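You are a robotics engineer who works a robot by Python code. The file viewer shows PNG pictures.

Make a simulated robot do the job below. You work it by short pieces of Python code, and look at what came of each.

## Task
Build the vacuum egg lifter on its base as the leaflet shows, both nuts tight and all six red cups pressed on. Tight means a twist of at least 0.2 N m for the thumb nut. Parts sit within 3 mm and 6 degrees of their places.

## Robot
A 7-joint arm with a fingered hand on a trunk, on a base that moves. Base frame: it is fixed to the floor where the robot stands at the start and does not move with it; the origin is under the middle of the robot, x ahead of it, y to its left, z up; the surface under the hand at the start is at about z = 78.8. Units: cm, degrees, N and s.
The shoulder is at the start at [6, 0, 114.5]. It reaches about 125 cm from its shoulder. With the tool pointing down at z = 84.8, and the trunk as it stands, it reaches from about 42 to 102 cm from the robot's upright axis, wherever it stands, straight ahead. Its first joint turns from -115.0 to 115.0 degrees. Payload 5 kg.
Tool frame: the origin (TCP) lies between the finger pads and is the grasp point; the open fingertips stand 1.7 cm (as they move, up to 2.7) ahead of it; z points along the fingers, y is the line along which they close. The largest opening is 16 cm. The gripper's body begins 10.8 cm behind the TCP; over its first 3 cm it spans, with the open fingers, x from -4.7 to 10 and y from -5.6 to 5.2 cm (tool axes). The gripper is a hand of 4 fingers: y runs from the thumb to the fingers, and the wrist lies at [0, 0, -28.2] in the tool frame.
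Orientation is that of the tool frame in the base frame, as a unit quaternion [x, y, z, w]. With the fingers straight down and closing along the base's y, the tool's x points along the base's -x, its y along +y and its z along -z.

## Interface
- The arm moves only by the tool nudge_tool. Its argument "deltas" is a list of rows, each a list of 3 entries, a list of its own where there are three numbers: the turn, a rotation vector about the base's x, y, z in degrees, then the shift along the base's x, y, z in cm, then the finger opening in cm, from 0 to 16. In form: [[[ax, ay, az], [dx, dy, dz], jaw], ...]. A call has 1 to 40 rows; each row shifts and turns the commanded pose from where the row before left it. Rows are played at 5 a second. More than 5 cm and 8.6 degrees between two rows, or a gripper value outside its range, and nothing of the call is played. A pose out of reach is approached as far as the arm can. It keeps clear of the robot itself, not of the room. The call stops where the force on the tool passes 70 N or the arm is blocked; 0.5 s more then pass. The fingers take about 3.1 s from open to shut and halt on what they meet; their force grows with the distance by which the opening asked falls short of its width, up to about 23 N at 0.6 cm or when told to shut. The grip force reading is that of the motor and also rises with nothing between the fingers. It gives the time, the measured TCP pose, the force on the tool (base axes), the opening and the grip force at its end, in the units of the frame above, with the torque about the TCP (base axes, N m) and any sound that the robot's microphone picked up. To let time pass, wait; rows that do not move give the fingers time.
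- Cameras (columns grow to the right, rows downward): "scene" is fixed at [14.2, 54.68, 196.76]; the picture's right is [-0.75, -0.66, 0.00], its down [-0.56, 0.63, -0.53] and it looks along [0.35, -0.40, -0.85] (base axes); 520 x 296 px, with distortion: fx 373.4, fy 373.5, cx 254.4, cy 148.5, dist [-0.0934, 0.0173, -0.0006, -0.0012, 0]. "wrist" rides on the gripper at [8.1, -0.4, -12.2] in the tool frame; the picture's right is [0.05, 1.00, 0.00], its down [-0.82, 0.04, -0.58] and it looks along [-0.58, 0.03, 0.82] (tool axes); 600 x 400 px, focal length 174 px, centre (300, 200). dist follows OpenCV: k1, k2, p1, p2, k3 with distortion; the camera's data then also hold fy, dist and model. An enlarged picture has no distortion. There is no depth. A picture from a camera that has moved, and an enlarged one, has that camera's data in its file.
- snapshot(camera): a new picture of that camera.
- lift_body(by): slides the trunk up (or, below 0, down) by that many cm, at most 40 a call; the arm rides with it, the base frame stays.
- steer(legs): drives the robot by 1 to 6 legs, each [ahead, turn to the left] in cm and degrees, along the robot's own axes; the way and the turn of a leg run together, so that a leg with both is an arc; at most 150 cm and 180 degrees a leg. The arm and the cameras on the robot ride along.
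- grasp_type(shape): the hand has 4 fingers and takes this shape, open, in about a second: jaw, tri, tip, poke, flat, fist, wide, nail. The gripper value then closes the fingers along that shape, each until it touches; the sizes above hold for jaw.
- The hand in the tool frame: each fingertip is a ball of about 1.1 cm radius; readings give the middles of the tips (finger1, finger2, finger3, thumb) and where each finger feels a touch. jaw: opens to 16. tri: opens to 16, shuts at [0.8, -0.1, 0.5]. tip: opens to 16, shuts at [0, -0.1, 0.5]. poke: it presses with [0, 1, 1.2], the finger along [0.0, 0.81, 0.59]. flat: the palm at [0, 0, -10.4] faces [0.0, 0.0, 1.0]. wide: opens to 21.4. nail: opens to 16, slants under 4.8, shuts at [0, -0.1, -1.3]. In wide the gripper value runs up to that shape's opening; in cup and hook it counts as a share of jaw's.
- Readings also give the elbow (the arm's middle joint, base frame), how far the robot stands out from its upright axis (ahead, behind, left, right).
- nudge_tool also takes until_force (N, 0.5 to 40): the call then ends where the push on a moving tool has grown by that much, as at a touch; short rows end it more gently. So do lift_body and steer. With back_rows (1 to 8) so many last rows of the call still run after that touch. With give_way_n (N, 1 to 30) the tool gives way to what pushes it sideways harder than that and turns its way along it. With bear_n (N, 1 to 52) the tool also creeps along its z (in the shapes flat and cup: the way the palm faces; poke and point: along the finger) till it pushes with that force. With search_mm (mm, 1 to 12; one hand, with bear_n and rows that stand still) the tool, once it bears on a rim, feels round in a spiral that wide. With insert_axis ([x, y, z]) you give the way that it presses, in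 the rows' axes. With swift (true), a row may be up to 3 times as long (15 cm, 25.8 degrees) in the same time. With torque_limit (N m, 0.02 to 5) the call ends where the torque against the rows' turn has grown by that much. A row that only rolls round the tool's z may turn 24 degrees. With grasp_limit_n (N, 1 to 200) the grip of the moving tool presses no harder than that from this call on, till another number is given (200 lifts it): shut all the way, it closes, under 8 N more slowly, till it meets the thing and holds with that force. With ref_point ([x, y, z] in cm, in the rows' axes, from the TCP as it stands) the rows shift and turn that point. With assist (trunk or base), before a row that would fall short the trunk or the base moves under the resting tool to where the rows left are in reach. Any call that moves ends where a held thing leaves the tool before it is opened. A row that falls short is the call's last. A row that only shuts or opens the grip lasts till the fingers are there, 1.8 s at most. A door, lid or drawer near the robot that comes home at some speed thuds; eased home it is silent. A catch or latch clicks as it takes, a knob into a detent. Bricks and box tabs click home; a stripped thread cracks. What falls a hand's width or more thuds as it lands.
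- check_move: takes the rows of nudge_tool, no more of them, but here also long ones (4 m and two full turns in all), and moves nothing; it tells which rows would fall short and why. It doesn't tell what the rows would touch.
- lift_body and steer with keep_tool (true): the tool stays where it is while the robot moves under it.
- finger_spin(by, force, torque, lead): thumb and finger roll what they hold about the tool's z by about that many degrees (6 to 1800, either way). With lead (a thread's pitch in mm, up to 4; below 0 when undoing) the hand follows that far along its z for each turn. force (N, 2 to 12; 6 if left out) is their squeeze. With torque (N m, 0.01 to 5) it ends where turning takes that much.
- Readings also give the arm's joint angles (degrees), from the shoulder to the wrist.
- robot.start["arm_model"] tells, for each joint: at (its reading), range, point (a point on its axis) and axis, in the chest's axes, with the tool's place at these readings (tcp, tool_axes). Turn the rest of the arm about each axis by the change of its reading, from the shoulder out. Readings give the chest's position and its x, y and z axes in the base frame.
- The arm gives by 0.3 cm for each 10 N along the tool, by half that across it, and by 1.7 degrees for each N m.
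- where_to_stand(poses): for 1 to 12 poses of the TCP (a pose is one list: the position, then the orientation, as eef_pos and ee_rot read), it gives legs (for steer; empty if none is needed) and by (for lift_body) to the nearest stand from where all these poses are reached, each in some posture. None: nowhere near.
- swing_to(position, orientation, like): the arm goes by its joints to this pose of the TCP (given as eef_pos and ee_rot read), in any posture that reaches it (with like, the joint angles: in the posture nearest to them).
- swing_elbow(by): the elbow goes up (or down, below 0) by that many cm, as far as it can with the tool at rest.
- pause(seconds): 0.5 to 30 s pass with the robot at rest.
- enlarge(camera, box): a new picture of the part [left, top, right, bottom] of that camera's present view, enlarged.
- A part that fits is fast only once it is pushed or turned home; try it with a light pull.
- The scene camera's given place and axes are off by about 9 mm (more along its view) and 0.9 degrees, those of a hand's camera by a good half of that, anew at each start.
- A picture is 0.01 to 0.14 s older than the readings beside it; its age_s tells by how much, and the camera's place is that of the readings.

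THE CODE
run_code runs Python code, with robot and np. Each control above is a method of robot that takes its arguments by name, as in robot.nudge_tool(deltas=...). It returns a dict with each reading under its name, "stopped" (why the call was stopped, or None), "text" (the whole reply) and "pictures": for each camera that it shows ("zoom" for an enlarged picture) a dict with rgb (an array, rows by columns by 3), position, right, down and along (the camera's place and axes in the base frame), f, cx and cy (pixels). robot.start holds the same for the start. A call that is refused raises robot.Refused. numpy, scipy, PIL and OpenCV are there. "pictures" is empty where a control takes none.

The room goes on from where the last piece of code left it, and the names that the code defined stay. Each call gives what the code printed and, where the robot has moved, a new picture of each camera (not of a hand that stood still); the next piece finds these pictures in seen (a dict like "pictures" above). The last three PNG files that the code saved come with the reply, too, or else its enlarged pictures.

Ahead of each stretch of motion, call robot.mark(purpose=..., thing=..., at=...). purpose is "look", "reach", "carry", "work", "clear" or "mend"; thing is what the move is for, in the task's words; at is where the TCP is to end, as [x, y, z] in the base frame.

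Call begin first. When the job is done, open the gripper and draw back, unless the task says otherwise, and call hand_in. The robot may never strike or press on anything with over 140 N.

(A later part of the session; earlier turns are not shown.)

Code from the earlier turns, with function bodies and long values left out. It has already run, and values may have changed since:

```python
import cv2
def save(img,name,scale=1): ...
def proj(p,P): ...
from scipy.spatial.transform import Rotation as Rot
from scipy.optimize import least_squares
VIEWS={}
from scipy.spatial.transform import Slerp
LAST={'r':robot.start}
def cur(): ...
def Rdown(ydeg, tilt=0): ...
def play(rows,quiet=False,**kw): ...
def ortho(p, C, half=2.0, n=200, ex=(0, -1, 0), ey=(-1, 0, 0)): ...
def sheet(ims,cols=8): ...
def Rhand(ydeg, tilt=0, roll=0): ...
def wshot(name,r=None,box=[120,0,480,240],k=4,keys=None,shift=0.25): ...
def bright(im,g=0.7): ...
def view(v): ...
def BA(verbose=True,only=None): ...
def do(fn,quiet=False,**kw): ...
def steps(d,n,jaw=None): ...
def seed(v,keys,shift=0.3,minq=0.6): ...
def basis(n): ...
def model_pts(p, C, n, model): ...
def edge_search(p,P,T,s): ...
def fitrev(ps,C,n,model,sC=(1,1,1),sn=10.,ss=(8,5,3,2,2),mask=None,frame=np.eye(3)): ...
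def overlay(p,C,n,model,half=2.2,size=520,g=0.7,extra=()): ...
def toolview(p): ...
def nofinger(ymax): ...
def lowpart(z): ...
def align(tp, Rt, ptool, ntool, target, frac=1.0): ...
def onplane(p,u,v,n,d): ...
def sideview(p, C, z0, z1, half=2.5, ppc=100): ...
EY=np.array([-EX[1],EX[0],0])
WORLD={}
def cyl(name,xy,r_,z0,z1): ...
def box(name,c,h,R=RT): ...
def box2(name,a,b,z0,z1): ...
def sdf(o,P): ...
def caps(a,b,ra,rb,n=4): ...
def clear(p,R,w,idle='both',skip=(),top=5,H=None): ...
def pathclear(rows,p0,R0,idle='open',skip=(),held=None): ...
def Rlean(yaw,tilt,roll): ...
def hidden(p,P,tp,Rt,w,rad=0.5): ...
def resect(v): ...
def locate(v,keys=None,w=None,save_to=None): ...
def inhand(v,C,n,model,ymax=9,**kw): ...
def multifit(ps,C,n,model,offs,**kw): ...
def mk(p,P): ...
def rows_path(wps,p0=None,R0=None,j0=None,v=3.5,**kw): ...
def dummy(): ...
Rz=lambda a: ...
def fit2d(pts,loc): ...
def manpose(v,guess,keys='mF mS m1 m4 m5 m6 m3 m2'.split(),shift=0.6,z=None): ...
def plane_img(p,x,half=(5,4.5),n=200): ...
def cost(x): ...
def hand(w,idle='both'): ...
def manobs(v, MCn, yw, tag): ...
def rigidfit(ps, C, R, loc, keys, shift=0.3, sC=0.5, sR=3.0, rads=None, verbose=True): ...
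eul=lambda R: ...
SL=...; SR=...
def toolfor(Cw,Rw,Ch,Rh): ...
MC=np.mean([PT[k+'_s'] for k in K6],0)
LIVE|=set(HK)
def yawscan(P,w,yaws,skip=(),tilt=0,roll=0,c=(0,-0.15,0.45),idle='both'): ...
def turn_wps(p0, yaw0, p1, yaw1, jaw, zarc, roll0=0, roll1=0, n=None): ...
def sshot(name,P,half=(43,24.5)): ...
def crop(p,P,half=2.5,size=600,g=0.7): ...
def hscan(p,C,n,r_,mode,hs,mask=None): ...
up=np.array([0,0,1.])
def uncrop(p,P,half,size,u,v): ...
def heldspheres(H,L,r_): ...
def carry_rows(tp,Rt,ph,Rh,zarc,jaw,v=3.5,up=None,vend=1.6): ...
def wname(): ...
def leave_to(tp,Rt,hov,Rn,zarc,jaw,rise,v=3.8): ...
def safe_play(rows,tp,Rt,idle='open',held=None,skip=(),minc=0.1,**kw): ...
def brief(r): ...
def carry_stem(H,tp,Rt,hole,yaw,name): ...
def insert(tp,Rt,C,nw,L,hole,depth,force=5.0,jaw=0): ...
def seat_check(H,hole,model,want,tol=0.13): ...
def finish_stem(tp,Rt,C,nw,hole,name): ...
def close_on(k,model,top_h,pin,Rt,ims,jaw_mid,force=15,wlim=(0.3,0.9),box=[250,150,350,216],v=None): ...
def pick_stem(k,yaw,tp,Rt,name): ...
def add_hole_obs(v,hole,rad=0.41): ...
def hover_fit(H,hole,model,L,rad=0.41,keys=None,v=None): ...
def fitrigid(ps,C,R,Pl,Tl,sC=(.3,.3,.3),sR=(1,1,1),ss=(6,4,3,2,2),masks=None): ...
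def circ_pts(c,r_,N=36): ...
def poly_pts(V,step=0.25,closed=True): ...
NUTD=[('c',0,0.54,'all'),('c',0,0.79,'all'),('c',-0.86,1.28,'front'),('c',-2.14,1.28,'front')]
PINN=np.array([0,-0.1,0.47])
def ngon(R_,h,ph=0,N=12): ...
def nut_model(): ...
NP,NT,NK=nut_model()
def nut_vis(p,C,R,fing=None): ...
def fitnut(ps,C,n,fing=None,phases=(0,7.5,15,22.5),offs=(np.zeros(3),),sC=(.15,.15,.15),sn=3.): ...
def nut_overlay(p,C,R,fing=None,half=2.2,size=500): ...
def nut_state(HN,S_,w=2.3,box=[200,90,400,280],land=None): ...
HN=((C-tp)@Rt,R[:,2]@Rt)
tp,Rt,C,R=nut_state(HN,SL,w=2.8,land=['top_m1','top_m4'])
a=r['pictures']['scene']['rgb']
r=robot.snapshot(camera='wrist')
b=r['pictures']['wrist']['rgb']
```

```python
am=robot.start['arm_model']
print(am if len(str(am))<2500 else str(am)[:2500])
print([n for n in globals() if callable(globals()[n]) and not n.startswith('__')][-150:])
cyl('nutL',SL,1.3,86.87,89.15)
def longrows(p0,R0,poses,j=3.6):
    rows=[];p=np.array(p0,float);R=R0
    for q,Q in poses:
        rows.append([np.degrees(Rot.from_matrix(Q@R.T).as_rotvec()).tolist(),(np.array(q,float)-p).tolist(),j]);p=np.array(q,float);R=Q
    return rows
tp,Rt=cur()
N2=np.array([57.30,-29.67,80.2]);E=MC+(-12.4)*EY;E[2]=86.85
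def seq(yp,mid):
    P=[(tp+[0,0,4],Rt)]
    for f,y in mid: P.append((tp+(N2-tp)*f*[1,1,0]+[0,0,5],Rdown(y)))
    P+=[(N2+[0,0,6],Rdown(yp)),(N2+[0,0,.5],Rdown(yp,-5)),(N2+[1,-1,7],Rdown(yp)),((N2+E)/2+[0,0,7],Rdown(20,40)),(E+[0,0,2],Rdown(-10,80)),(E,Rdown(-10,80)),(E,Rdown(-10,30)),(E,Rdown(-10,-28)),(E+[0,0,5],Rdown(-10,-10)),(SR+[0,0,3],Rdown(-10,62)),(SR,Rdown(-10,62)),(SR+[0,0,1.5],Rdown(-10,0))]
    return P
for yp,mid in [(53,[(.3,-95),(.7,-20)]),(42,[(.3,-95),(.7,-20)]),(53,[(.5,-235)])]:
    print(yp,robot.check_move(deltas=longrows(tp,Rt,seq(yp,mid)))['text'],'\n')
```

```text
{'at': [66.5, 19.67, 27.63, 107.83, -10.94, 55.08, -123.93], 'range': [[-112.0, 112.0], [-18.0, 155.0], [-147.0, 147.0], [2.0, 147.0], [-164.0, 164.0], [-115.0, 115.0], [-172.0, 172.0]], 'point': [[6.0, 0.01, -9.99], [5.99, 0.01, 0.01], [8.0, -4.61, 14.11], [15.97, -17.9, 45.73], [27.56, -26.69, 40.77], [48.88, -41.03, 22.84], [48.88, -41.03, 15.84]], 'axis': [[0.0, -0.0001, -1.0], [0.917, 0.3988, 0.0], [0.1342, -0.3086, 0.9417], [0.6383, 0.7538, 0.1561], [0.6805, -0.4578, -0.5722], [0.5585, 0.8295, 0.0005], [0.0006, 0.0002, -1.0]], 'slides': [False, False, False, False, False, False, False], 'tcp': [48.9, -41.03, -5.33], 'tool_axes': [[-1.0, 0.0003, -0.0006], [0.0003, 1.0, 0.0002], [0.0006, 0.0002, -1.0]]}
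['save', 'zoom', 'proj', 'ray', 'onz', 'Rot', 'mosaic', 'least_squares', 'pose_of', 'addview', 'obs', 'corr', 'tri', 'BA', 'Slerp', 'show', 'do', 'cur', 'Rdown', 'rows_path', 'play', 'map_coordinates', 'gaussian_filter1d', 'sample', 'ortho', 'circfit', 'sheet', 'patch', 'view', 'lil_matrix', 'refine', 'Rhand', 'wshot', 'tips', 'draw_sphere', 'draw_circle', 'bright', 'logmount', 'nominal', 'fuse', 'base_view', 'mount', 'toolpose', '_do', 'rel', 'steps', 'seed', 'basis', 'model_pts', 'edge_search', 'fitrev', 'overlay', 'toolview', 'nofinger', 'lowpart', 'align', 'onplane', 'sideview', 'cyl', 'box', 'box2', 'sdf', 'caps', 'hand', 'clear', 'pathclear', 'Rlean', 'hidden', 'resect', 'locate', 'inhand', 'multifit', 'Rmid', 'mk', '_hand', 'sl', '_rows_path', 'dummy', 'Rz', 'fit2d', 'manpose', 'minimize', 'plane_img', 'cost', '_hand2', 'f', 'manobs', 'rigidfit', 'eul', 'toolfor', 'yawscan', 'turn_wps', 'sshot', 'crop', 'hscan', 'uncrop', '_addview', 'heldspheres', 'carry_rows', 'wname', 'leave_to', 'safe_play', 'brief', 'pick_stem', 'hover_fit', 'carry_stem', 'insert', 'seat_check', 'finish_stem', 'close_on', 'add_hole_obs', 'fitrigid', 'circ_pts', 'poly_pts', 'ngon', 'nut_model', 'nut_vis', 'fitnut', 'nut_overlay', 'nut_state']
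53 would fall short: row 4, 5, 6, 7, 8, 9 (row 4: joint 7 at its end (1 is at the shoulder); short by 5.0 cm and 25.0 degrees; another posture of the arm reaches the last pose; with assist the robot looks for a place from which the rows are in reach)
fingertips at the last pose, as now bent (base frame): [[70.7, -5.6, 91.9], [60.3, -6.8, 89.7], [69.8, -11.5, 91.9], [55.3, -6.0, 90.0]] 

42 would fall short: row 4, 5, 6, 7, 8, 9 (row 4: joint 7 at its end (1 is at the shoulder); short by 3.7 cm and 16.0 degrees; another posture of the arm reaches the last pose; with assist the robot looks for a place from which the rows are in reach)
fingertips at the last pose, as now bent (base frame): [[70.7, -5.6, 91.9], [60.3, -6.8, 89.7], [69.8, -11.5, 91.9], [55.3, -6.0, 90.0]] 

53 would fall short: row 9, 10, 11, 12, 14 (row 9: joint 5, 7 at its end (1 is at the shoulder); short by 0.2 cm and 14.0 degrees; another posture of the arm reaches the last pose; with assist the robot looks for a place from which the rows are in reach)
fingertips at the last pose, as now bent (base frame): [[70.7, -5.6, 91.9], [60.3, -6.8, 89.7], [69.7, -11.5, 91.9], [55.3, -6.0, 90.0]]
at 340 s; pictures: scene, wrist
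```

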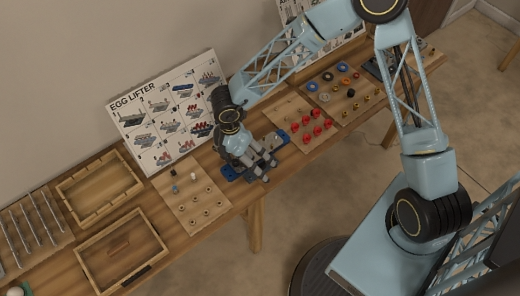

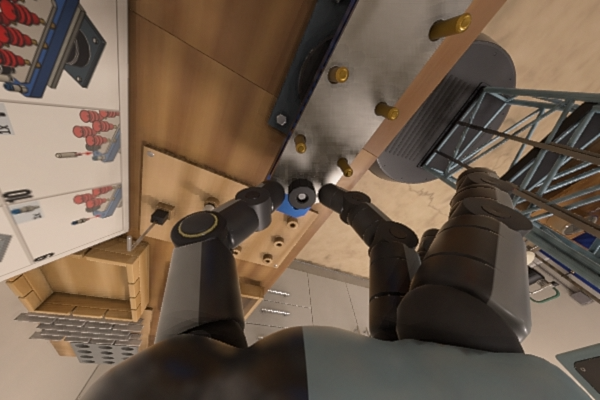

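```python
AM={k:np.array(v,float) for k,v in am.items()}
def FK(q,chest=None,full=False):
    chest=np.array(LAST['r']['chest position'] if chest is None else chest,float)
    R=np.eye(3);t=np.zeros(3);pts=[]
    for i in range(7):
        a=AM['axis'][i]/np.linalg.norm(AM['axis'][i]);Ri=Rot.from_rotvec(a*np.radians(q[i]-AM['at'][i])).as_matrix();ti=AM['point'][i]-Ri@AM['point'][i]
        pts.append(chest+t+R@AM['point'][i]);t=t+R@ti;R=R@Ri
    out=(chest+t+R@AM['tcp'],R@AM['tool_axes'].T)
    return out+(np.array(pts),) if full else out
def IK(p,R,q0,chest=None,wq=0.02):
    q0=np.array(q0,float)
    def g(q):
        a,B=FK(q,chest);return np.concatenate([(a-p)*3,np.degrees(Rot.from_matrix(B@R.T).as_rotvec()),(q-q0)*wq*np.array([1.5,1.5,1.5,1,1,1,.6])])
    s=least_squares(g,np.clip(q0,AM['range'][:,0]+.01,AM['range'][:,1]-.01),bounds=(AM['range'][:,0],AM['range'][:,1]));return s.x,np.linalg.norm(s.fun[:6])
q_now=np.array(LAST['r']['joint angles']);print(FK(q_now)[0],tp,np.degrees(Rot.from_matrix(FK(q_now)[1]@Rt.T).as_rotvec()))
def track(q,poses,chest=None,n=6):
    p,R=FK(q,chest)
    for p2,R2 in poses:
        s_=Slerp([0,1],Rot.from_matrix([R,R2]));e=0
        for u in np.linspace(0,1,n+1)[1:]:
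            q,e_=IK(p+(p2-p)*u,s_(u).as_matrix(),q,chest);e=max(e,e_)
        print(np.round(p2,1),np.round(q),round(e,2));p,R=p2,R2
    return q
P=seq(53,[])[1:]
q1,e=IK(*P[0],[45,40,20,118,-20,35,-60]);print(q1,e)
track(q1,P)
```

```text
[60.888 10.87  89.177] [61.03 10.84 89.08] [-0.033  0.043  0.122]
[ 45.421  38.051  19.249 114.413 -23.087  31.209 -63.013] 0.00238050138444873
[ 57.3 -29.7  86.2] [ 45.  38.  19. 114. -23.  31. -63.] 0.0
[ 57.3 -29.7  80.7] [ 42.  42.  15. 118. -32.  19. -54.] 0.0
[ 58.3 -30.7  87.2] [ 46.  38.  19. 112. -22.  33. -65.] 0.0
[ 57.3 -19.8  90.5] [ 50.  48.  24. 100.   9.  67. -54.] 0.01
[ 57.3 -10.   88.8] [ 60.  62.  26. 108.  44.  71. -66.] 0.0
[ 57.3 -10.   86.8] [ 59.  65.  25. 107.  44.  70. -66.] 0.0
[ 57.3 -10.   86.8] [ 46.  39.  24. 121.  26.  33. -39.] 0.01
[ 57.3 -10.   86.8] [  3.  36.   7. 122. -51.  42.  58.] 0.03
[ 57.3 -10.   91.8] [ 14.  27.  10. 124. -27.  33.  28.] 0.01
[58.  -6.5 91.8] [ 50.  47.  20. 117.  49.  60. -63.] 0.03
[58.  -6.5 88.8] [ 49.  50.  20. 116.  49.  58. -65.] 0.0
[58.  -6.5 90.3] [ 16.  28.  11. 124. -10.  28.  13.] 0.03
at 340 s; pictures: none, as the robot has not moved
```

```python
def jsim(qa,qb,w=3.6,n=16,show=True):
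    worst=9
    for u in np.linspace(0,1,n+1):
        q=qa+(qb-qa)*u;p,R,pts=FK(q,full=True);c=clear(p,R,w,'both',top=1)
        H=hand(w,'both');A=np.vstack(list(H.values()));Pw=p+A[:,:3]@R.T
        if show: print(round(u,2),np.round(p,1),np.round(R[:,2],2),'lowest %.1f'%(Pw[:,2]-A[:,3]).min(),'max x %.1f'%(Pw[:,0]+A[:,3]).max(),c)
        if c: worst=min(worst,c[0][0])
    return worst
print({k:WORLD[k] for k in ('leaflet','leafback','leaflet2','wall','table')})
qa,e=IK(tp+[-1,-2,8],Rt,q_now);print(qa)
qb,e=IK(N2+[0,0,12],Rdown(53),q1);print(qb)
jsim(qa,qb)
```

```text
{'leaflet': ('box', array([88.263, 10.394, 91.116]), array([ 0.2 , 21.05, 15.  ]), array([[ 0.848,  0.175,  0.5  ],
       [-0.151,  0.985, -0.089],
       [-0.508,  0.   ,  0.861]])), 'leafback': ('cyl', array([86.682, -7.658]), 3, 78.3, 82), 'leaflet2': ('box', array([ 77.001, -59.041,  98.216]), array([ 0.2, 21. , 15. ]), array([[ 0.848,  0.175,  0.5  ],
       [-0.151,  0.985, -0.089],
       [-0.508,  0.   ,  0.861]])), 'wall': ('box', array([105.47 ,  -1.886, 120.   ]), array([  5., 130., 100.]), array([[ 0.985,  0.175,  0.   ],
       [-0.175,  0.985,  0.   ],
       [ 0.   ,  0.   ,  1.   ]])), 'table': ('box', array([74.949,  3.539, 76.3  ]), array([ 26., 130.,   2.]), array([[ 0.985,  0.175,  0.   ],
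       [-0.175,  0.985,  0.   ],
       [ 0.   ,  0.   ,  1.   ]]))}
[ 36.768  38.869  59.09  117.113 138.764 -52.533  30.283]
[ 46.772  32.483  20.912 114.043 -18.715  36.699 -66.708]
0.0 [60.   8.8 97.1] [-0.06 -0.   -1.  ] lowest 95.0 max x 68.4 []
0.06 [64.9  5.5 96.5] [ 0.09 -0.04 -0.99] lowest 94.1 max x 71.5 []
0.12 [69.4  2.4 96.6] [ 0.23 -0.07 -0.97] lowest 93.1 max x 74.5 []
0.19 [73.3 -0.2 97.1] [ 0.36 -0.08 -0.93] lowest 93.0 max x 77.2 []
0.25 [76.5 -2.4 97.9] [ 0.46 -0.07 -0.88] lowest 93.6 max x 79.7 []
0.31 [79.  -4.1 98.8] [ 0.55 -0.05 -0.84] lowest 94.8 max x 81.4 []
0.38 [80.6 -5.4 99.5] [ 0.61 -0.01 -0.79] lowest 96.3 max x 84.3 []
0.44 [81.5 -6.5 99.9] [ 0.64  0.04 -0.77] lowest 97.6 max x 87.1 []
0.5 [81.5 -7.5 99.9] [ 0.65  0.09 -0.75] lowest 97.2 max x 88.9 []
0.56 [80.8 -8.6 99.5] [ 0.63  0.14 -0.76] lowest 96.5 max x 89.8 [(2.64, 'idle1', 'leaflet')]
0.62 [79.2 -9.9 98.6] [ 0.6   0.18 -0.78] lowest 95.4 max x 89.6 [(2.72, 'idle1', 'leaflet')]
0.69 [ 77.  -11.7  97.4] [ 0.54  0.21 -0.82] lowest 94.1 max x 88.0 []
0.75 [ 74. -14.  96.] [ 0.45  0.22 -0.86] lowest 92.8 max x 85.7 []
0.81 [ 70.5 -16.9  94.6] [ 0.36  0.2  -0.91] lowest 91.5 max x 82.9 []
0.88 [ 66.4 -20.5  93.3] [ 0.25  0.16 -0.96] lowest 90.6 max x 79.0 []
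0.94 [ 62.  -24.8  92.5] [ 0.13  0.09 -0.99] lowest 90.1 max x 74.1 []
1.0 [ 57.3 -29.7  92.2] [-0. -0. -1.] lowest 90.3 max x 68.3 []
at 340 s; pictures: none, as the robot has not moved
```

```python
def arm_for(p,q,chest=None):
    # keep the wrist joints, solve the first four for the TCP position
    q=np.array(q,float)
    g=lambda x:np.concatenate([(FK(np.r_[x,q[4:]],chest)[0]-p)*3,(x-q[:4])*np.array([.01,.01,.2,.01])])
    q[:4]=least_squares(g,q[:4]).x;return q
def unflip_path(j3mid,j6p,uc,n=14,zarc=96):
    pa=tp+[0,0,3.5];pb=N2+[0,0,9];qa,_=IK(pa,Rt,q_now);qb,_=IK(pb,Rdown(53),q1);out=[(pa,Rt)]
    for u in np.linspace(0,1,n+1)[1:]:
        q=qa+(qb-qa)*u
        q[2]=np.interp(u,[0,uc,1],[qa[2],j3mid,qb[2]])
        q[5]=np.interp(u,[0,uc,uc+(1-uc)*0.35,1],[qa[5],0,j6p,qb[5]])
        q[4]=np.interp(u,[0,uc,uc+(1-uc)*0.2,1],[qa[4],110,100,qb[4]])
        tot=(qa[4]+qa[6])+((qb[4]+qb[6])-(qa[4]+qa[6]))*u;q[6]=tot-q[4]
        p=pa+(pb-pa)*u;p[2]+=(zarc-(pa[2]+pb[2])/2)*np.sin(np.pi*u)**0.8
        q=arm_for(p,q);out.append(FK(q))
    out[-1]=(pb,Rdown(53));return out
import time
for j3mid in (50,35,20):
  for j6p in (15,28):
    for uc in (0.3,0.45):
        Pp=unflip_path(j3mid,j6p,uc);rows=longrows(tp,Rt,Pp+[(N2+[0,0,9],Rdown(90))])
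        t0=time.time();t=robot.check_move(deltas=rows)['text'].split('\n')[0]
        print(j3mid,j6p,uc,'turn %.0f'%sum(np.linalg.norm(r_[0]) for r_ in rows[:-1]),'max tilt %.0f'%max(np.degrees(np.arccos(-R[2,2])) for _,R in Pp),t[:150],round(time.time()-t0,1))
```

```text
50 15 0.3 turn 231 max tilt 36 every row is in reach 0.2
50 15 0.45 turn 229 max tilt 37 every row is in reach 0.2
50 28 0.3 turn 236 max tilt 48 every row is in reach 0.2
50 28 0.45 turn 238 max tilt 51 every row is in reach 0.2
35 15 0.3 turn 228 max tilt 32 every row is in reach 0.2
35 15 0.45 turn 227 max tilt 33 every row is in reach 0.2
35 28 0.3 turn 231 max tilt 42 every row is in reach 0.2
35 28 0.45 turn 233 max tilt 44 every row is in reach 0.2
20 15 0.3 turn 226 max tilt 30 every row is in reach 0.2
20 15 0.45 turn 225 max tilt 30 every row is in reach 0.5
20 28 0.3 turn 229 max tilt 38 every row is in reach 0.2
20 28 0.45 turn 231 max tilt 39 every row is in reach 0.2
at 340 s; pictures: scene, wrist
```

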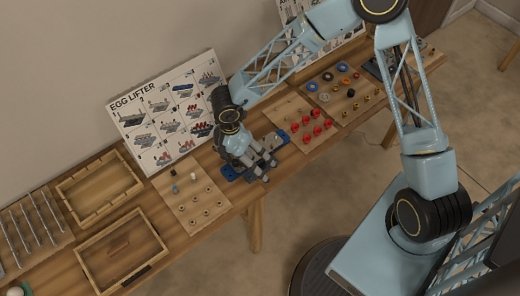

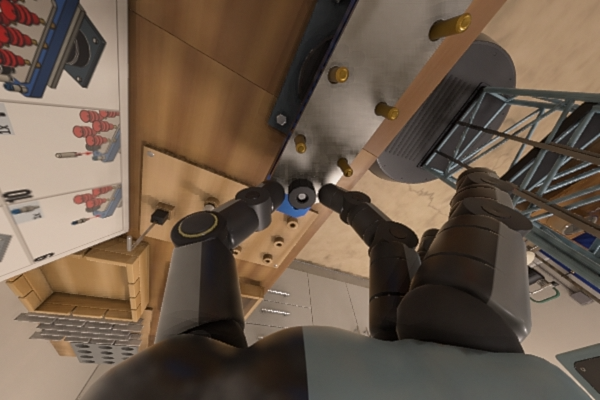

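```python
Pp=unflip_path(35,15,0.33,n=14,zarc=95.5)
def yaw_of(R): return np.degrees(np.arctan2(R[1,1],R[0,1]))
for p_,R_ in Pp: print(np.round(p_,1),round(yaw_of(R_)),np.round(R_[:,2],2))
stop=(np.array([59.2,-26.6,89.5]),Rdown(22,0))
W_=[(tp+[0,0,0.7],Rt,3.6,1.0),(Pp[0][0],Pp[0][1],3.6,2.0)]+[(a,b,3.6) for a,b in Pp[1:12]]+[(stop[0],stop[1],3.6,2.0)]
rows=rows_path(W_,p0=tp,R0=Rt,v=3.5,round_=0.3)
print(len(rows),max(np.linalg.norm(r_[0]) for r_ in rows))
print(pathclear(rows,tp,Rt,'open'))
print(robot.check_move(deltas=rows[:39]+longrows(*stop,[(stop[0],Rdown(90))]))['text'])
```

```text
[61.  10.8 92.6] -164 [-0.06 -0.   -1.  ]
[60.8  7.9 93.7] -147 [ 0.1  -0.03 -0.99]
[60.5  5.1 94.5] -131 [ 0.22 -0.02 -0.98]
[60.2  2.2 95. ] -115 [ 0.32  0.02 -0.95]
[60.  -0.7 95.4] -101 [ 0.39  0.09 -0.92]
[59.7 -3.6 95.6] -87 [ 0.44  0.15 -0.88]
[59.4 -6.5 95.6] -75 [ 0.47  0.18 -0.87]
[59.2 -9.4 95.5] -62 [ 0.48  0.21 -0.85]
[ 58.9 -12.3  95.2] -50 [ 0.47  0.26 -0.84]
[ 58.6 -15.2  94.6] -35 [ 0.44  0.28 -0.85]
[ 58.4 -18.1  94. ] -19 [ 0.38  0.29 -0.88]
[ 58.1 -21.   93.1] -1 [ 0.3   0.27 -0.91]
[ 57.8 -23.9  92. ] 17 [ 0.2   0.22 -0.95]
[ 57.6 -26.8  90.8] 36 [ 0.1   0.12 -0.99]
[ 57.3 -29.7  89.2] 53 [ 0.  0. -1.]
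31 7.405053794537889
[(0.06, ('fingertip', 'nutL'), 0), (0.13, ('thumbtip', 'nutL'), 0), (0.42, ('thumbtip', 'plate'), 0), (0.94, ('fingertip', 'studL'), 0), (1.0, ('fingertip', 'plate'), 0), (1.07, ('thumbtip', 'studL'), 0)]
every row is in reach
fingertips at the last pose, as now bent (base frame): [[56.2, -14.2, 91.1], [59.2, -24.2, 88.9], [62.2, -14.1, 91.1], [59.2, -29.3, 89.2]]
at 340 s; pictures: scene, wrist
```

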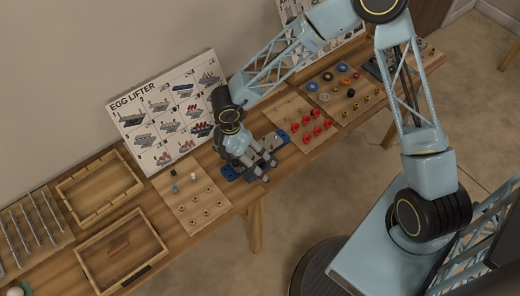

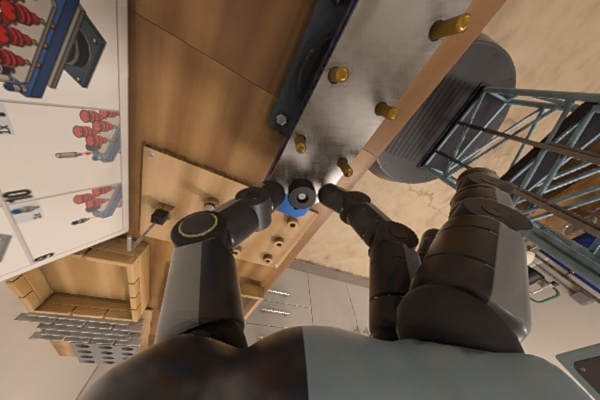

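```python
robot.mark(purpose='clear',thing='left thumb nut',at=(tp+[0,0,3.5]).round(1).tolist())
robot.mark(purpose='reach',thing='second thumb nut',at=[57.3,-29.7,80.7])
r=play(rows);print(r['joint angles'])
v=wname();p=wshot(v,box=[150,40,450,240],k=6)
print(LIVE)
tp,Rt=locate(v,keys=['c1','c2','c3','c4','c5','c6','pg2','pg3','pg1','o1','o2','g1'])
p=view(v)
N2t=np.array([57.30,-29.67,81.0])
save(sheet([overlay(p,N2t,up,NUTD,4,700,g=0.6)]),'a.png')
```

```text
t: 346.8 | eef_pos: [59.14, -26.55, 89.57] | ee_rot: [0.558, 0.83, 0.001, -0.001] | wrist_force: [0.2, 0.4, -0.4] | torque: [0.01, 0.0, 0.02] | width: 3.44 | gripper_force: 0.0 | fingertips: [[3.04, 12.42, -1.47], [0.08, 2.89, 0.65], [-2.97, 12.52, -1.49], [-0.01, -2.95, 0.39]] | joint angles: [29.3, 33.4, 3.4, 114.2, -3.0, 32.6, -46.2]
[29.3, 33.4, 3.4, 114.2, -3.0, 32.6, -46.2]
{'p3', 'c1', 'p5', 'mF_s', 'p6', 'p1', 'c3', 'pA', 'mS_s', 'p4', 'c4', 'p2', 'o1', 'c2', 'pB', 'o3', 'c6', 'c5'}
W75 n 5 rms 0.13 dropped [] DV [ 0.051  0.01  -0.053  0.011  0.045 -0.018] tcp [ 59.179 -26.481  89.548]
at 347 s; pictures: scene, wrist, a.png
```

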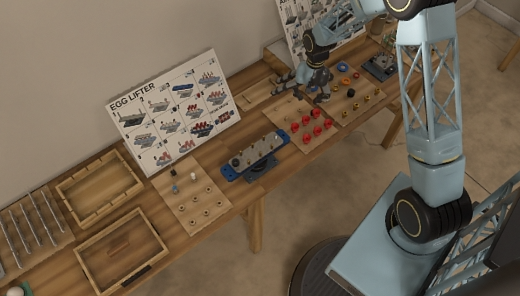

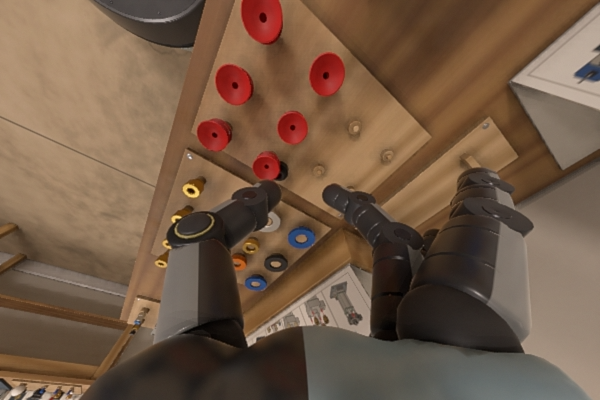

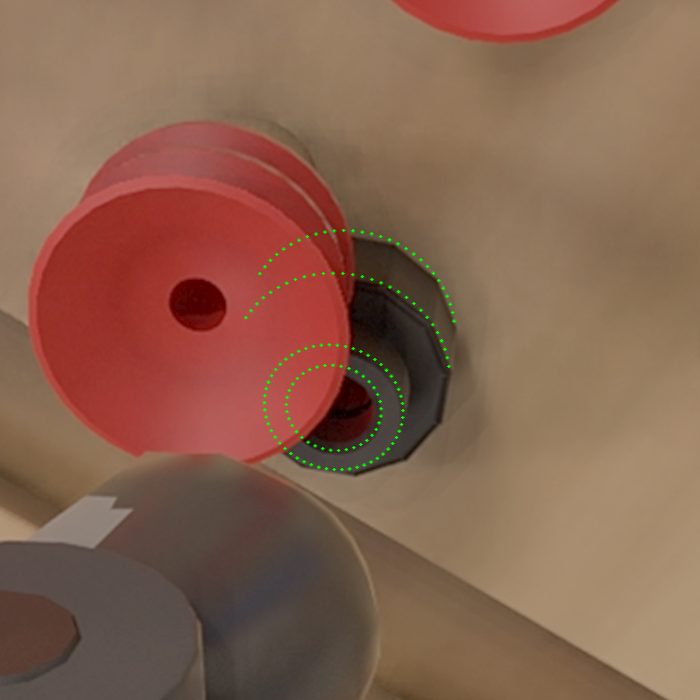

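```python
im=bright(ortho(p,[57.3,-29.67,80.2],2.0,800,ex=(1,0,0),ey=(0,-1,0)),0.5).copy()
for a in range(0,360,15):
    q=np.array([400+260*np.cos(np.radians(a)),400-260*np.sin(np.radians(a))]).astype(int);cv2.circle(im,tuple(int(x) for x in q),2,(0,255,0),-1)
    q=np.array([400+310*np.cos(np.radians(a))-15,400-310*np.sin(np.radians(a))]).astype(int);cv2.putText(im,str(a),tuple(int(x) for x in q),0,0.5,(255,255,0),1)
save(im,'a.png')
for yw in (45,53,60):
  for tl,ro in ((0,0),(-5,1.5),(-8,2)):
    R=Rhand(yw,tl,ro);pos=np.array([57.3,-29.67,80.22])-R@PINN
    print(yw,tl,ro,np.round(pos,2),clear(pos,R,3.5,'open',skip=('nut2','nut2n'),top=3),clear(pos,R,2.5,'both',skip=('nut2','nut2n'),top=3))
```

```text
45 0 0 [ 57.37 -29.6   80.69] [(0.02, 'thumbtip', 'rtray'), (0.27, 'fingertip', 'rtray'), (0.52, 'thumbtip', 'table')] [(-0.19, 'idle1', 'pg2p'), (0.02, 'thumbtip', 'rtray'), (0.09, 'idle1', 'pg2')]
45 -5 1.5 [ 57.33 -29.58  80.69] [(-0.11, 'thumbtip', 'rtray'), (0.34, 'fingertip', 'rtray'), (0.39, 'thumbtip', 'table')] [(-0.12, 'idle1', 'pg2p'), (-0.09, 'thumbtip', 'rtray'), (0.09, 'idle1', 'pg2')]
45 -8 2 [ 57.31 -29.56  80.69] [(-0.16, 'thumbtip', 'rtray'), (0.34, 'thumbtip', 'table'), (0.36, 'fingertip', 'rtray')] [(-0.14, 'idle1', 'pg2p'), (-0.14, 'thumbtip', 'rtray'), (0.07, 'idle1', 'pg2')]
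53 0 0 [ 57.36 -29.59  80.69] [(0.02, 'thumbtip', 'rtray'), (0.27, 'fingertip', 'rtray'), (0.52, 'thumbtip', 'table')] [(0.02, 'thumbtip', 'rtray'), (0.27, 'fingertip', 'rtray'), (0.34, 'idle1', 'rtray')]
53 -5 1.5 [ 57.32 -29.58  80.69] [(-0.1, 'thumbtip', 'rtray'), (0.34, 'fingertip', 'rtray'), (0.39, 'thumbtip', 'table')] [(-0.09, 'thumbtip', 'rtray'), (0.32, 'idle1', 'rtray'), (0.33, 'fingertip', 'rtray')]
53 -8 2 [ 57.3  -29.56  80.69] [(-0.15, 'thumbtip', 'rtray'), (0.34, 'thumbtip', 'table'), (0.36, 'fingertip', 'rtray')] [(-0.14, 'thumbtip', 'rtray'), (0.25, 'idle1', 'rtray'), (0.34, 'fingertip', 'rtray')]
60 0 0 [ 57.35 -29.58  80.69] [(0.07, 'thumbtip', 'rtray'), (0.27, 'fingertip', 'rtray'), (0.31, 'idle1', 'c1')] [(0.02, 'thumbtip', 'rtray'), (0.13, 'idle1', 'c1'), (0.27, 'fingertip', 'rtray')]
60 -5 1.5 [ 57.31 -29.57  80.69] [(-0.03, 'thumbtip', 'rtray'), (0.01, 'idle1', 'c1'), (0.34, 'fingertip', 'rtray')] [(-0.1, 'idle1', 'c1'), (-0.09, 'thumbtip', 'rtray'), (0.3, 'idle1', 'c2')]
60 -8 2 [ 57.28 -29.56  80.69] [(-0.2, 'idle1', 'c1'), (-0.06, 'thumbtip', 'rtray'), (0.34, 'thumbtip', 'table')] [(-0.28, 'idle1', 'c1'), (-0.14, 'thumbtip', 'rtray'), (0.18, 'idle1', 'c2')]
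at 347 s; pictures: a.png
```

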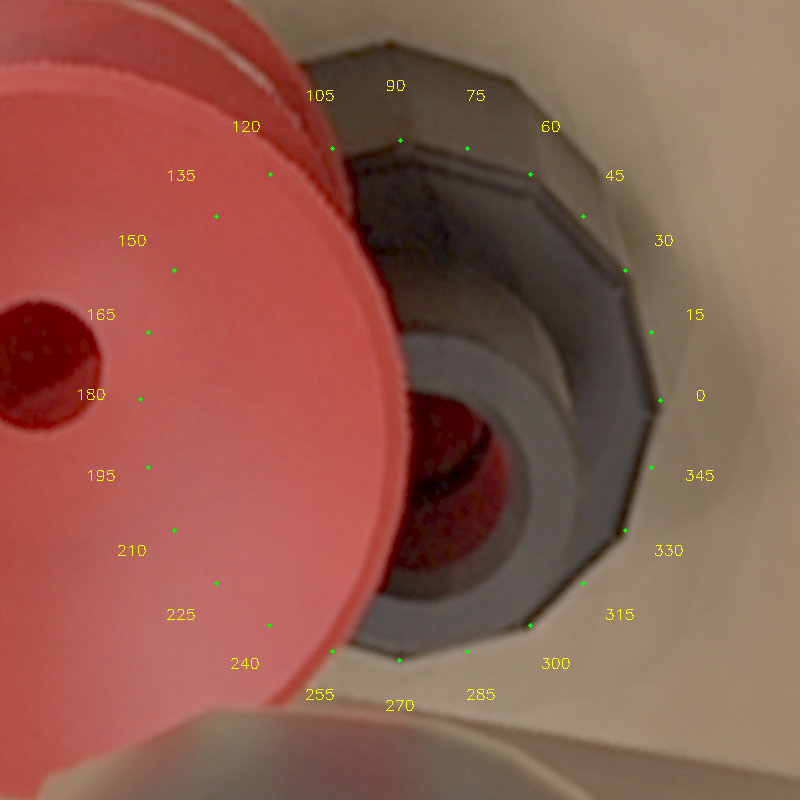

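```python
N2=np.array([57.30,-29.70,80.2]);Rp=Rhand(52,-6,2)
pg=np.array([N2[0],N2[1],80.3])-Rp@PINN
print(pg,clear(pg,Rp,3.5,'open',top=4),clear(pg,Rp,2.5,'both',skip=('nut2','nut2n'),top=4))
hov=pg+[0,0,1.6]
rows=rows_path([(pg+[0.2,0.4,5.5],Rhand(46,-4,1.5),3.6),(hov+[0,0,1.2],Rp,3.6,2.2),(hov,Rp,3.6,1.4)],p0=tp,R0=Rt,v=3.0,round_=0.2)
r=safe_play(rows,tp,Rt,'open');brief(r)
v=wname();p=wshot(v,box=[150,40,450,240],k=6)
tp,Rt=locate(v,keys=['c1','c2','c3','c4','c5','c6']);p=view(v)
print('off',tp-hov,np.degrees(Rot.from_matrix(Rt@Rp.T).as_rotvec()))
s=sshot('S'+v[1:],tp)
save(sheet([overlay(p,N2+[0,0,.8],up,NUTD,4,600,g=0.6),overlay(s,N2+[0,0,.8],up,NUTD,5,600,g=0.6)]),'a.png')
```

```text
[ 57.312 -29.604  80.771] [(-0.06, 'thumbtip', 'rtray'), (0.21, 'fingertip', 'nut2'), (0.28, 'thumbtip', 'nut2'), (0.44, 'fingertip', 'rtray')] [(-0.04, 'thumbtip', 'rtray'), (0.42, 'fingertip', 'rtray'), (0.43, 'idle1', 'rtray'), (0.46, 'thumbtip', 'table')]
7 [(0.68, ('thumbtip', 'c3'), 4), (0.91, ('fingertip', 'c3'), 5), (0.98, ('fingertip', 'nut2n'), 6)] every row is in reach
{'t': 348.6, 'eef_pos': [57.31, -29.64, 82.34], 'wrist_force': [0.1, -0.7, -0.5], 'width': 3.44, 'gripper_force': 0.0}
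W76 n 3 rms 0.06 dropped [] DV [-0.003  0.014 -0.01  -0.004  0.002 -0.001] tcp [ 57.296 -29.648  82.374]
off [-0.016 -0.044  0.003] [-0.237 -0.021 -0.133]
at 349 s; pictures: scene, wrist, a.png
```

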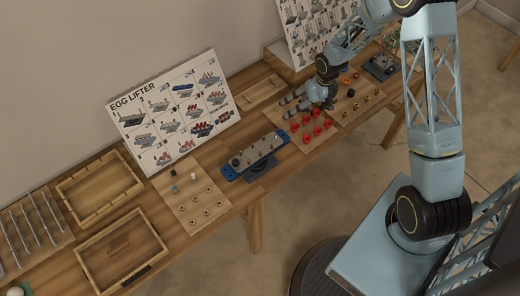

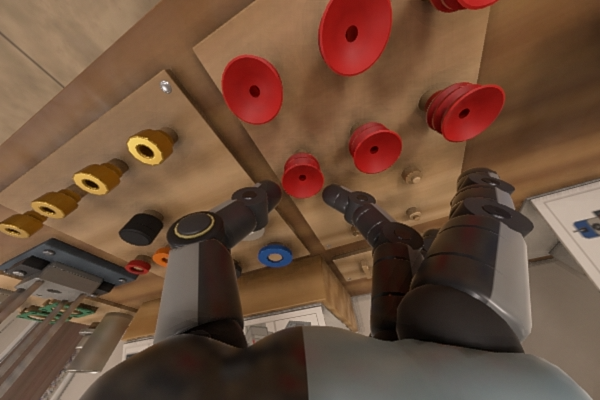

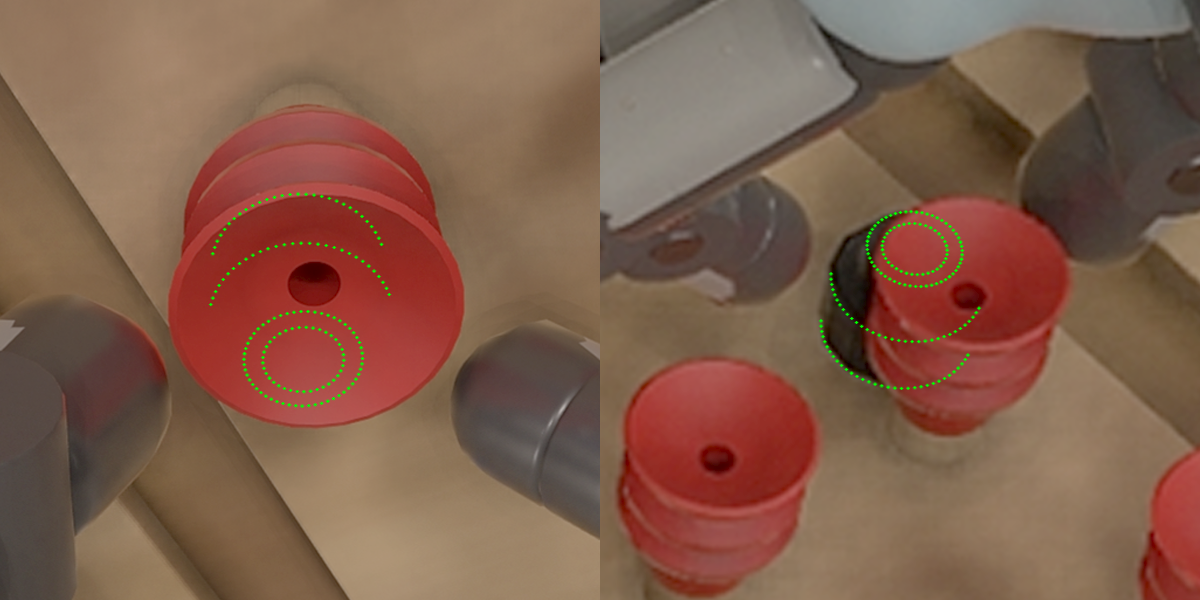

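```python
d=pg-tp
rows=[[[0,0,0],[float(d[0]),float(d[1]),-0.5],3.6],[[0,0,0],[0,0,-0.45],3.6]]+steps([0,0,d[2]+0.95-0.15],4,3.6)
r=play(rows,quiet=True,until_force=2.0);brief(r)
print('z left',r['eef_pos'][2]-pg[2])
if r['eef_pos'][2]-pg[2]<0.25:
    r=play([[[0,0,0],[0,0,0],0.0]],quiet=False,grasp_limit_n=12)
v=wname();p=wshot(v,box=[220,110,380,240],k=6);tp,Rt=locate(v,keys=['c1','c2','c3','c4','c5','c6']);p=view(v);s=sshot('S'+v[1:],tp)
save(sheet([overlay(p,N2+[0,0,.8],up,NUTD,4,600,g=0.6),overlay(s,N2+[0,0,.8],up,NUTD,5,600,g=0.6)]),'a.png')
```

```text
STOPPED: stopped in row 6: the force on the tool changed by as much as was asked; the commanded pose now lies on the row's line, as far along as the tool got
{'t': 350.6, 'eef_pos': [57.32, -29.54, 80.65], 'wrist_force': [0.5, 0.0, 2.1], 'width': 3.46, 'gripper_force': 0.1, 'touch': [None, [0.54, 2.62, 1.83], None, None], 'stopped': "stopped in row 6: the force on the tool changed by as much as was asked; the commanded pose now lies on the row's line, as far along as the tool got"}
z left -0.12061137932612098
t: 351.7 | eef_pos: [57.33, -29.54, 80.75] | ee_rot: [0.326, 0.944, -0.003, 0.056] | wrist_force: [0.8, 0.7, 3.3] | mean force: [0.18, 0.3, 1.97] | torque: [0.06, -0.09, -0.01] | width: 1.82 | gripper_force: 6.3 | fingertips: [[3.04, 12.42, -1.47], [-0.04, 1.92, 0.73], [-2.97, 12.52, -1.49], [0.0, -2.64, 0.55]] | touch: [-, [0.54, 1.62, 1.71], -, [0.24, -1.88, 0.78]] | joint angles: [36.9, 40.6, 7.7, 118.8, -15.0, 14.9, -69.0]
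W77 n 1 rms 0.07 dropped [] DV [-0.024  0.055  0.003 -0.02  -0.011 -0.   ] tcp [ 57.309 -29.645  80.796]
at 352 s; pictures: scene, wrist, a.png
```

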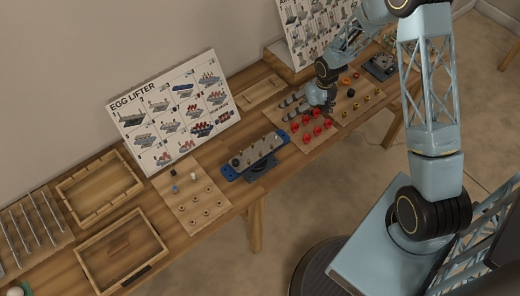

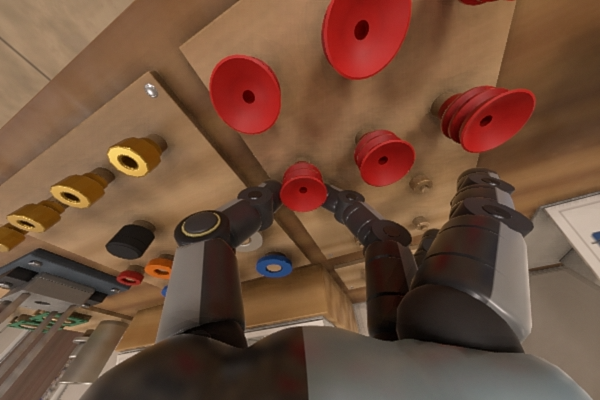

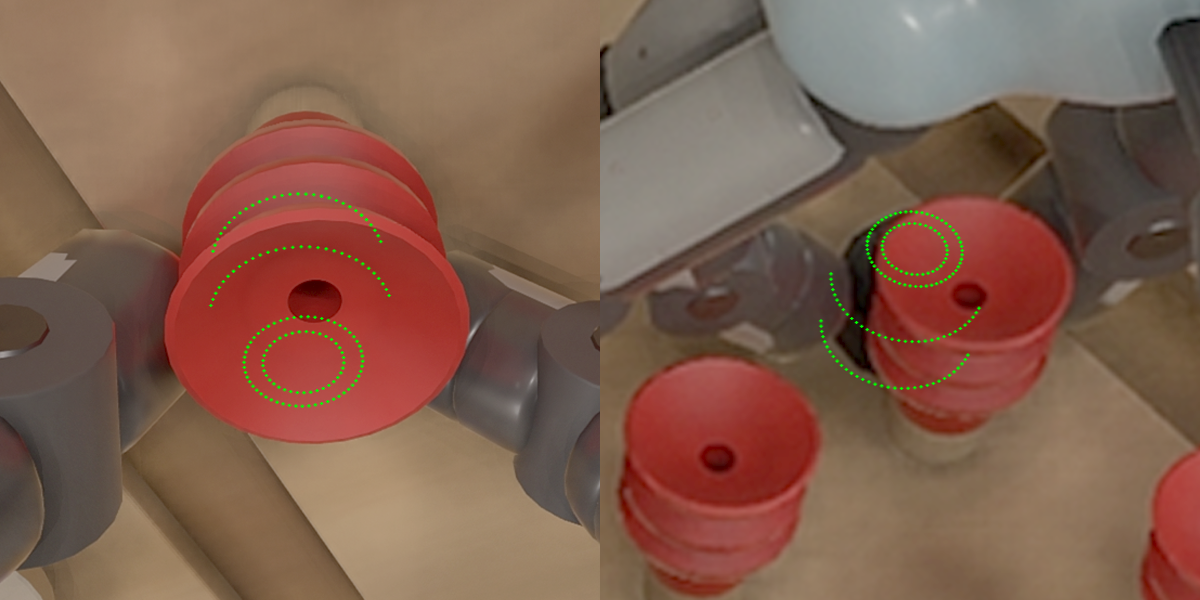

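```python
print(LAST['r']['text'])
save(sheet([crop(s,N2,3.2,800,g=0.45),crop(p,N2,3.2,800,g=0.5)]),'a.png')
print([ (k,VIEWS[k].get('r',{}).get('width')) for k in list(VIEWS)[-14:] if k[0]=='W'], VIEWS['W73'].keys())
```

```text
t: 351.7
eef_pos: [57.33, -29.54, 80.75]
ee_rot: [0.326, 0.944, -0.003, 0.056]
wrist_force: [0.8, 0.7, 3.3]
mean force: [0.18, 0.3, 1.97]
torque: [0.06, -0.09, -0.01]
width: 1.82
gripper_force: 6.3
shape: tip
fingertips: [[3.04, 12.42, -1.47], [-0.04, 1.92, 0.73], [-2.97, 12.52, -1.49], [0.0, -2.64, 0.55]]
touch: [-, [0.54, 1.62, 1.71], -, [0.24, -1.88, 0.78]]
joint angles: [36.9, 40.6, 7.7, 118.8, -15.0, 14.9, -69.0]
elbow: [34.87, -21.0, 150.18]
joints allow a turn about the tool's z of: [320.0, -150.0]
trunk travel left (down, up): [-50.4, 48.6]
robot x, y, heading: [-0.09, 0.06, 0.2]
stands out: [69.0, 31.0, 35.0, 36.6]
chest position: [0.01, -0.04, 114.83]
chest axes: [[1.0, 0.0, 0.0], [0.0, 1.0, 0.0], [0.0, 0.0, 1.0]]
[('W71', None), ('W72', None), ('W73', None), ('W74', None), ('W75', None), ('W76', None), ('W77', None)] dict_keys(['position', 'right', 'down', 'along', 'f', 'cx', 'cy', 'rgb', 'cam', 'tcp', 'Rt'])
at 352 s; pictures: a.png
```

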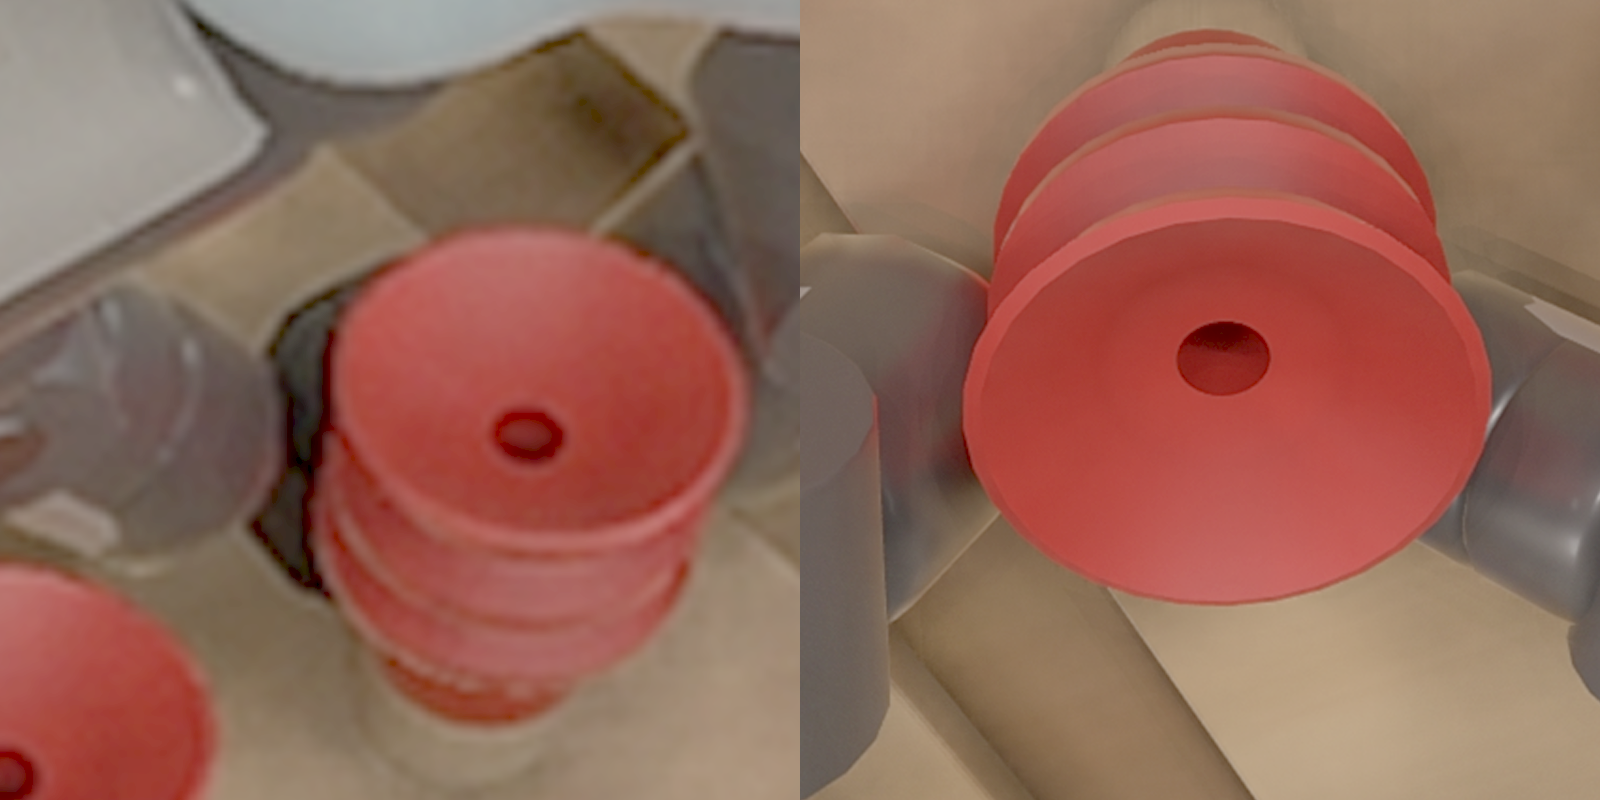

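```python
o=np.array([np.cos(np.radians(-38)),np.sin(np.radians(-38)),0])
robot.mark(purpose='carry',thing='second thumb nut',at=[57.3,-10.0,87.2])
rows=[[[0,0,0],(o*a+[0,0,b]).tolist(),0.0] for a,b in ((0.1,0.2),(0.4,0.1),(0.5,0.15),(0.4,0.4),(0.15,0.4))]
r=play(rows)
v=wname();p=wshot(v,box=[220,110,380,240],k=6);tp,Rt=locate(v,keys=['c1','c2','c3','c4','c5','c6']);p=view(v);s=sshot('S'+v[1:],tp)
save(sheet([crop(s,tp,3.2,700,g=0.45),crop(p,tp,3.2,700,g=0.5)]),'a.png')
```

```text
t: 353.2 | eef_pos: [58.62, -30.59, 81.83] | ee_rot: [0.326, 0.944, -0.003, 0.056] | wrist_force: [0.5, -0.5, -0.7] | torque: [0.03, 0.0, 0.02] | width: 1.94 | gripper_force: 5.2 | fingertips: [[2.96, 9.92, 0.29], [-0.03, 1.92, 0.55], [-3.0, 9.79, 0.37], [0.01, -2.42, 0.42]] | touch: [-, [-0.01, 1.09, 0.61], -, [0.03, -1.38, 0.45]] | joint angles: [37.6, 40.3, 8.5, 116.5, -14.8, 17.6, -69.5]
W78 n 1 rms 0.08 dropped [] DV [ 0.03   0.093  0.01  -0.023  0.013  0.003] tcp [ 58.675 -30.669  81.864]
at 353 s; pictures: scene, wrist, a.png
```

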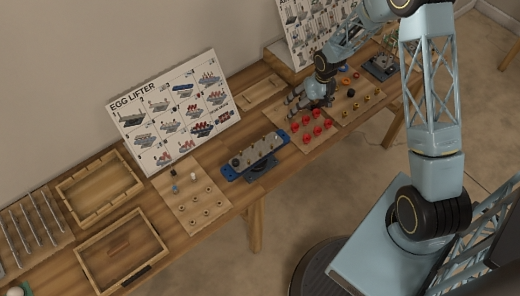

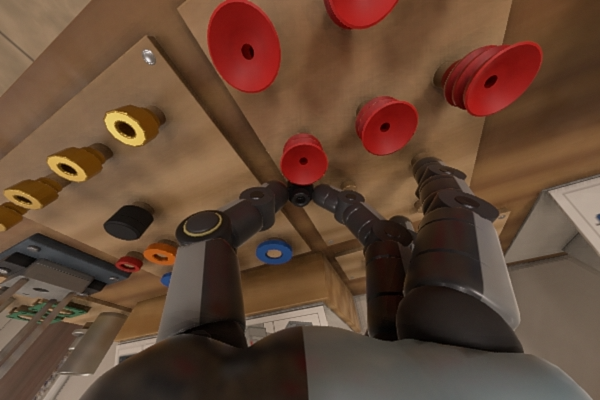

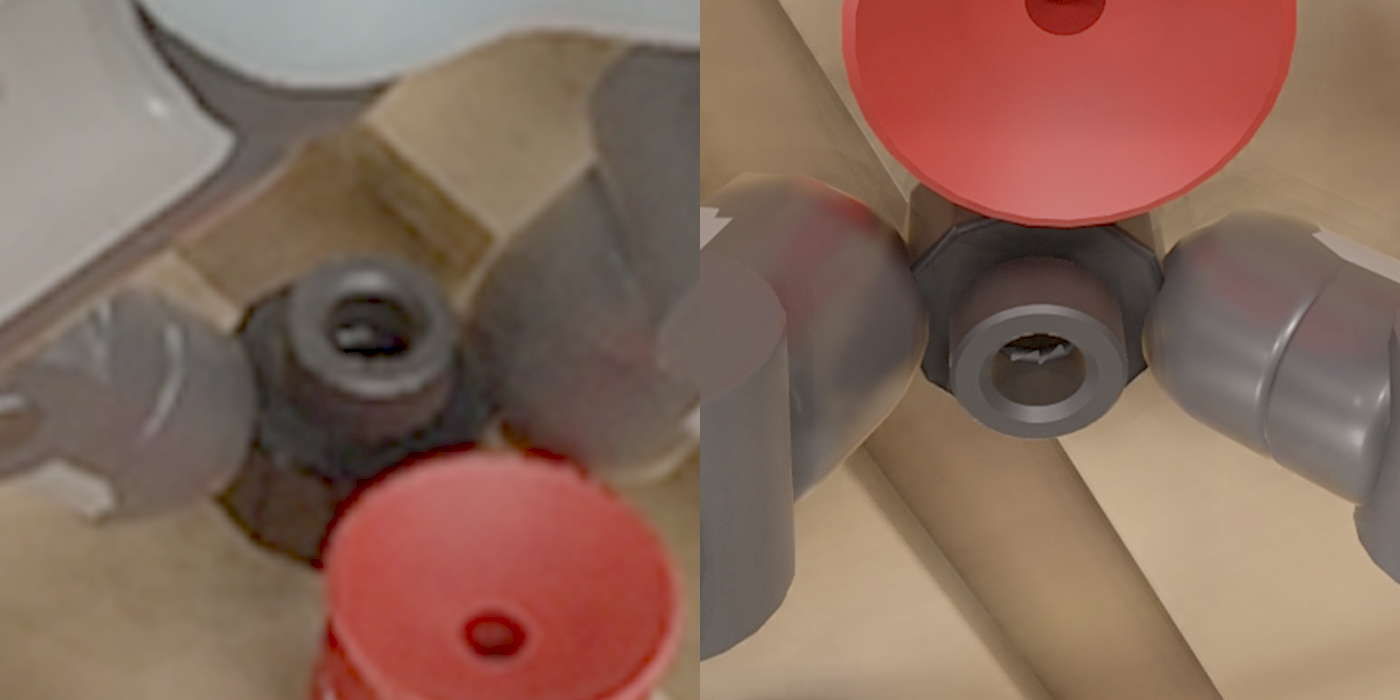

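```python
def notred(p,P):
    uv=proj(p,P).astype(int);uv[:,0]=np.clip(uv[:,0],3,p['rgb'].shape[1]-4);uv[:,1]=np.clip(uv[:,1],3,p['rgb'].shape[0]-4)
    im=p['rgb'].astype(int);red=((im[...,0]>im[...,1]*1.9)&(im[...,0]>70)).astype(np.uint8);red=cv2.dilate(red,np.ones((9,9),np.uint8))
    return red[uv[:,1],uv[:,0]]==0
_nut_vis=nut_vis
def nut_vis(p,C,R,fing=None): return _nut_vis(p,C,R,fing)&notred(p,C+NP@R.T)
n0=-(Rt@(up@Rp));C0=tp+Rt@np.array([0,-0.15,0.53])+n0*1.25
fing=(tp,Rt,2.2)
C,R,q=fitnut([p,s],C0,n0,fing,offs=[Rt@np.array(o) for o in ((0,0,0),(0,-.1,0),(-.1,0,0),(.1,0,0),(0,0,.15),(0,0,-.15))])
HN=((C-tp)@Rt,R[:,2]@Rt);HNR=Rt.T@R
print('flat face centre in tool',HN[0],'axis',HN[1],round(q,2),'world',C,R[:,2],'pinch from flat face',(np.array([0,-.15,.53])-HN[0])@-HN[1])
save(sheet([nut_overlay(p,C,R,fing,2.6,600),nut_overlay(s,C,R,fing,3.0,600)]),'a.png')
```

```text
flat face centre in tool [ 0.238 -0.181  1.756] axis [ 0.114 -0.035  0.993] 0.63 world [ 58.562 -30.739  80.087] [-0.007  0.001 -1.   ] pinch from flat face 1.2457035142598012
at 353 s; pictures: a.png
```

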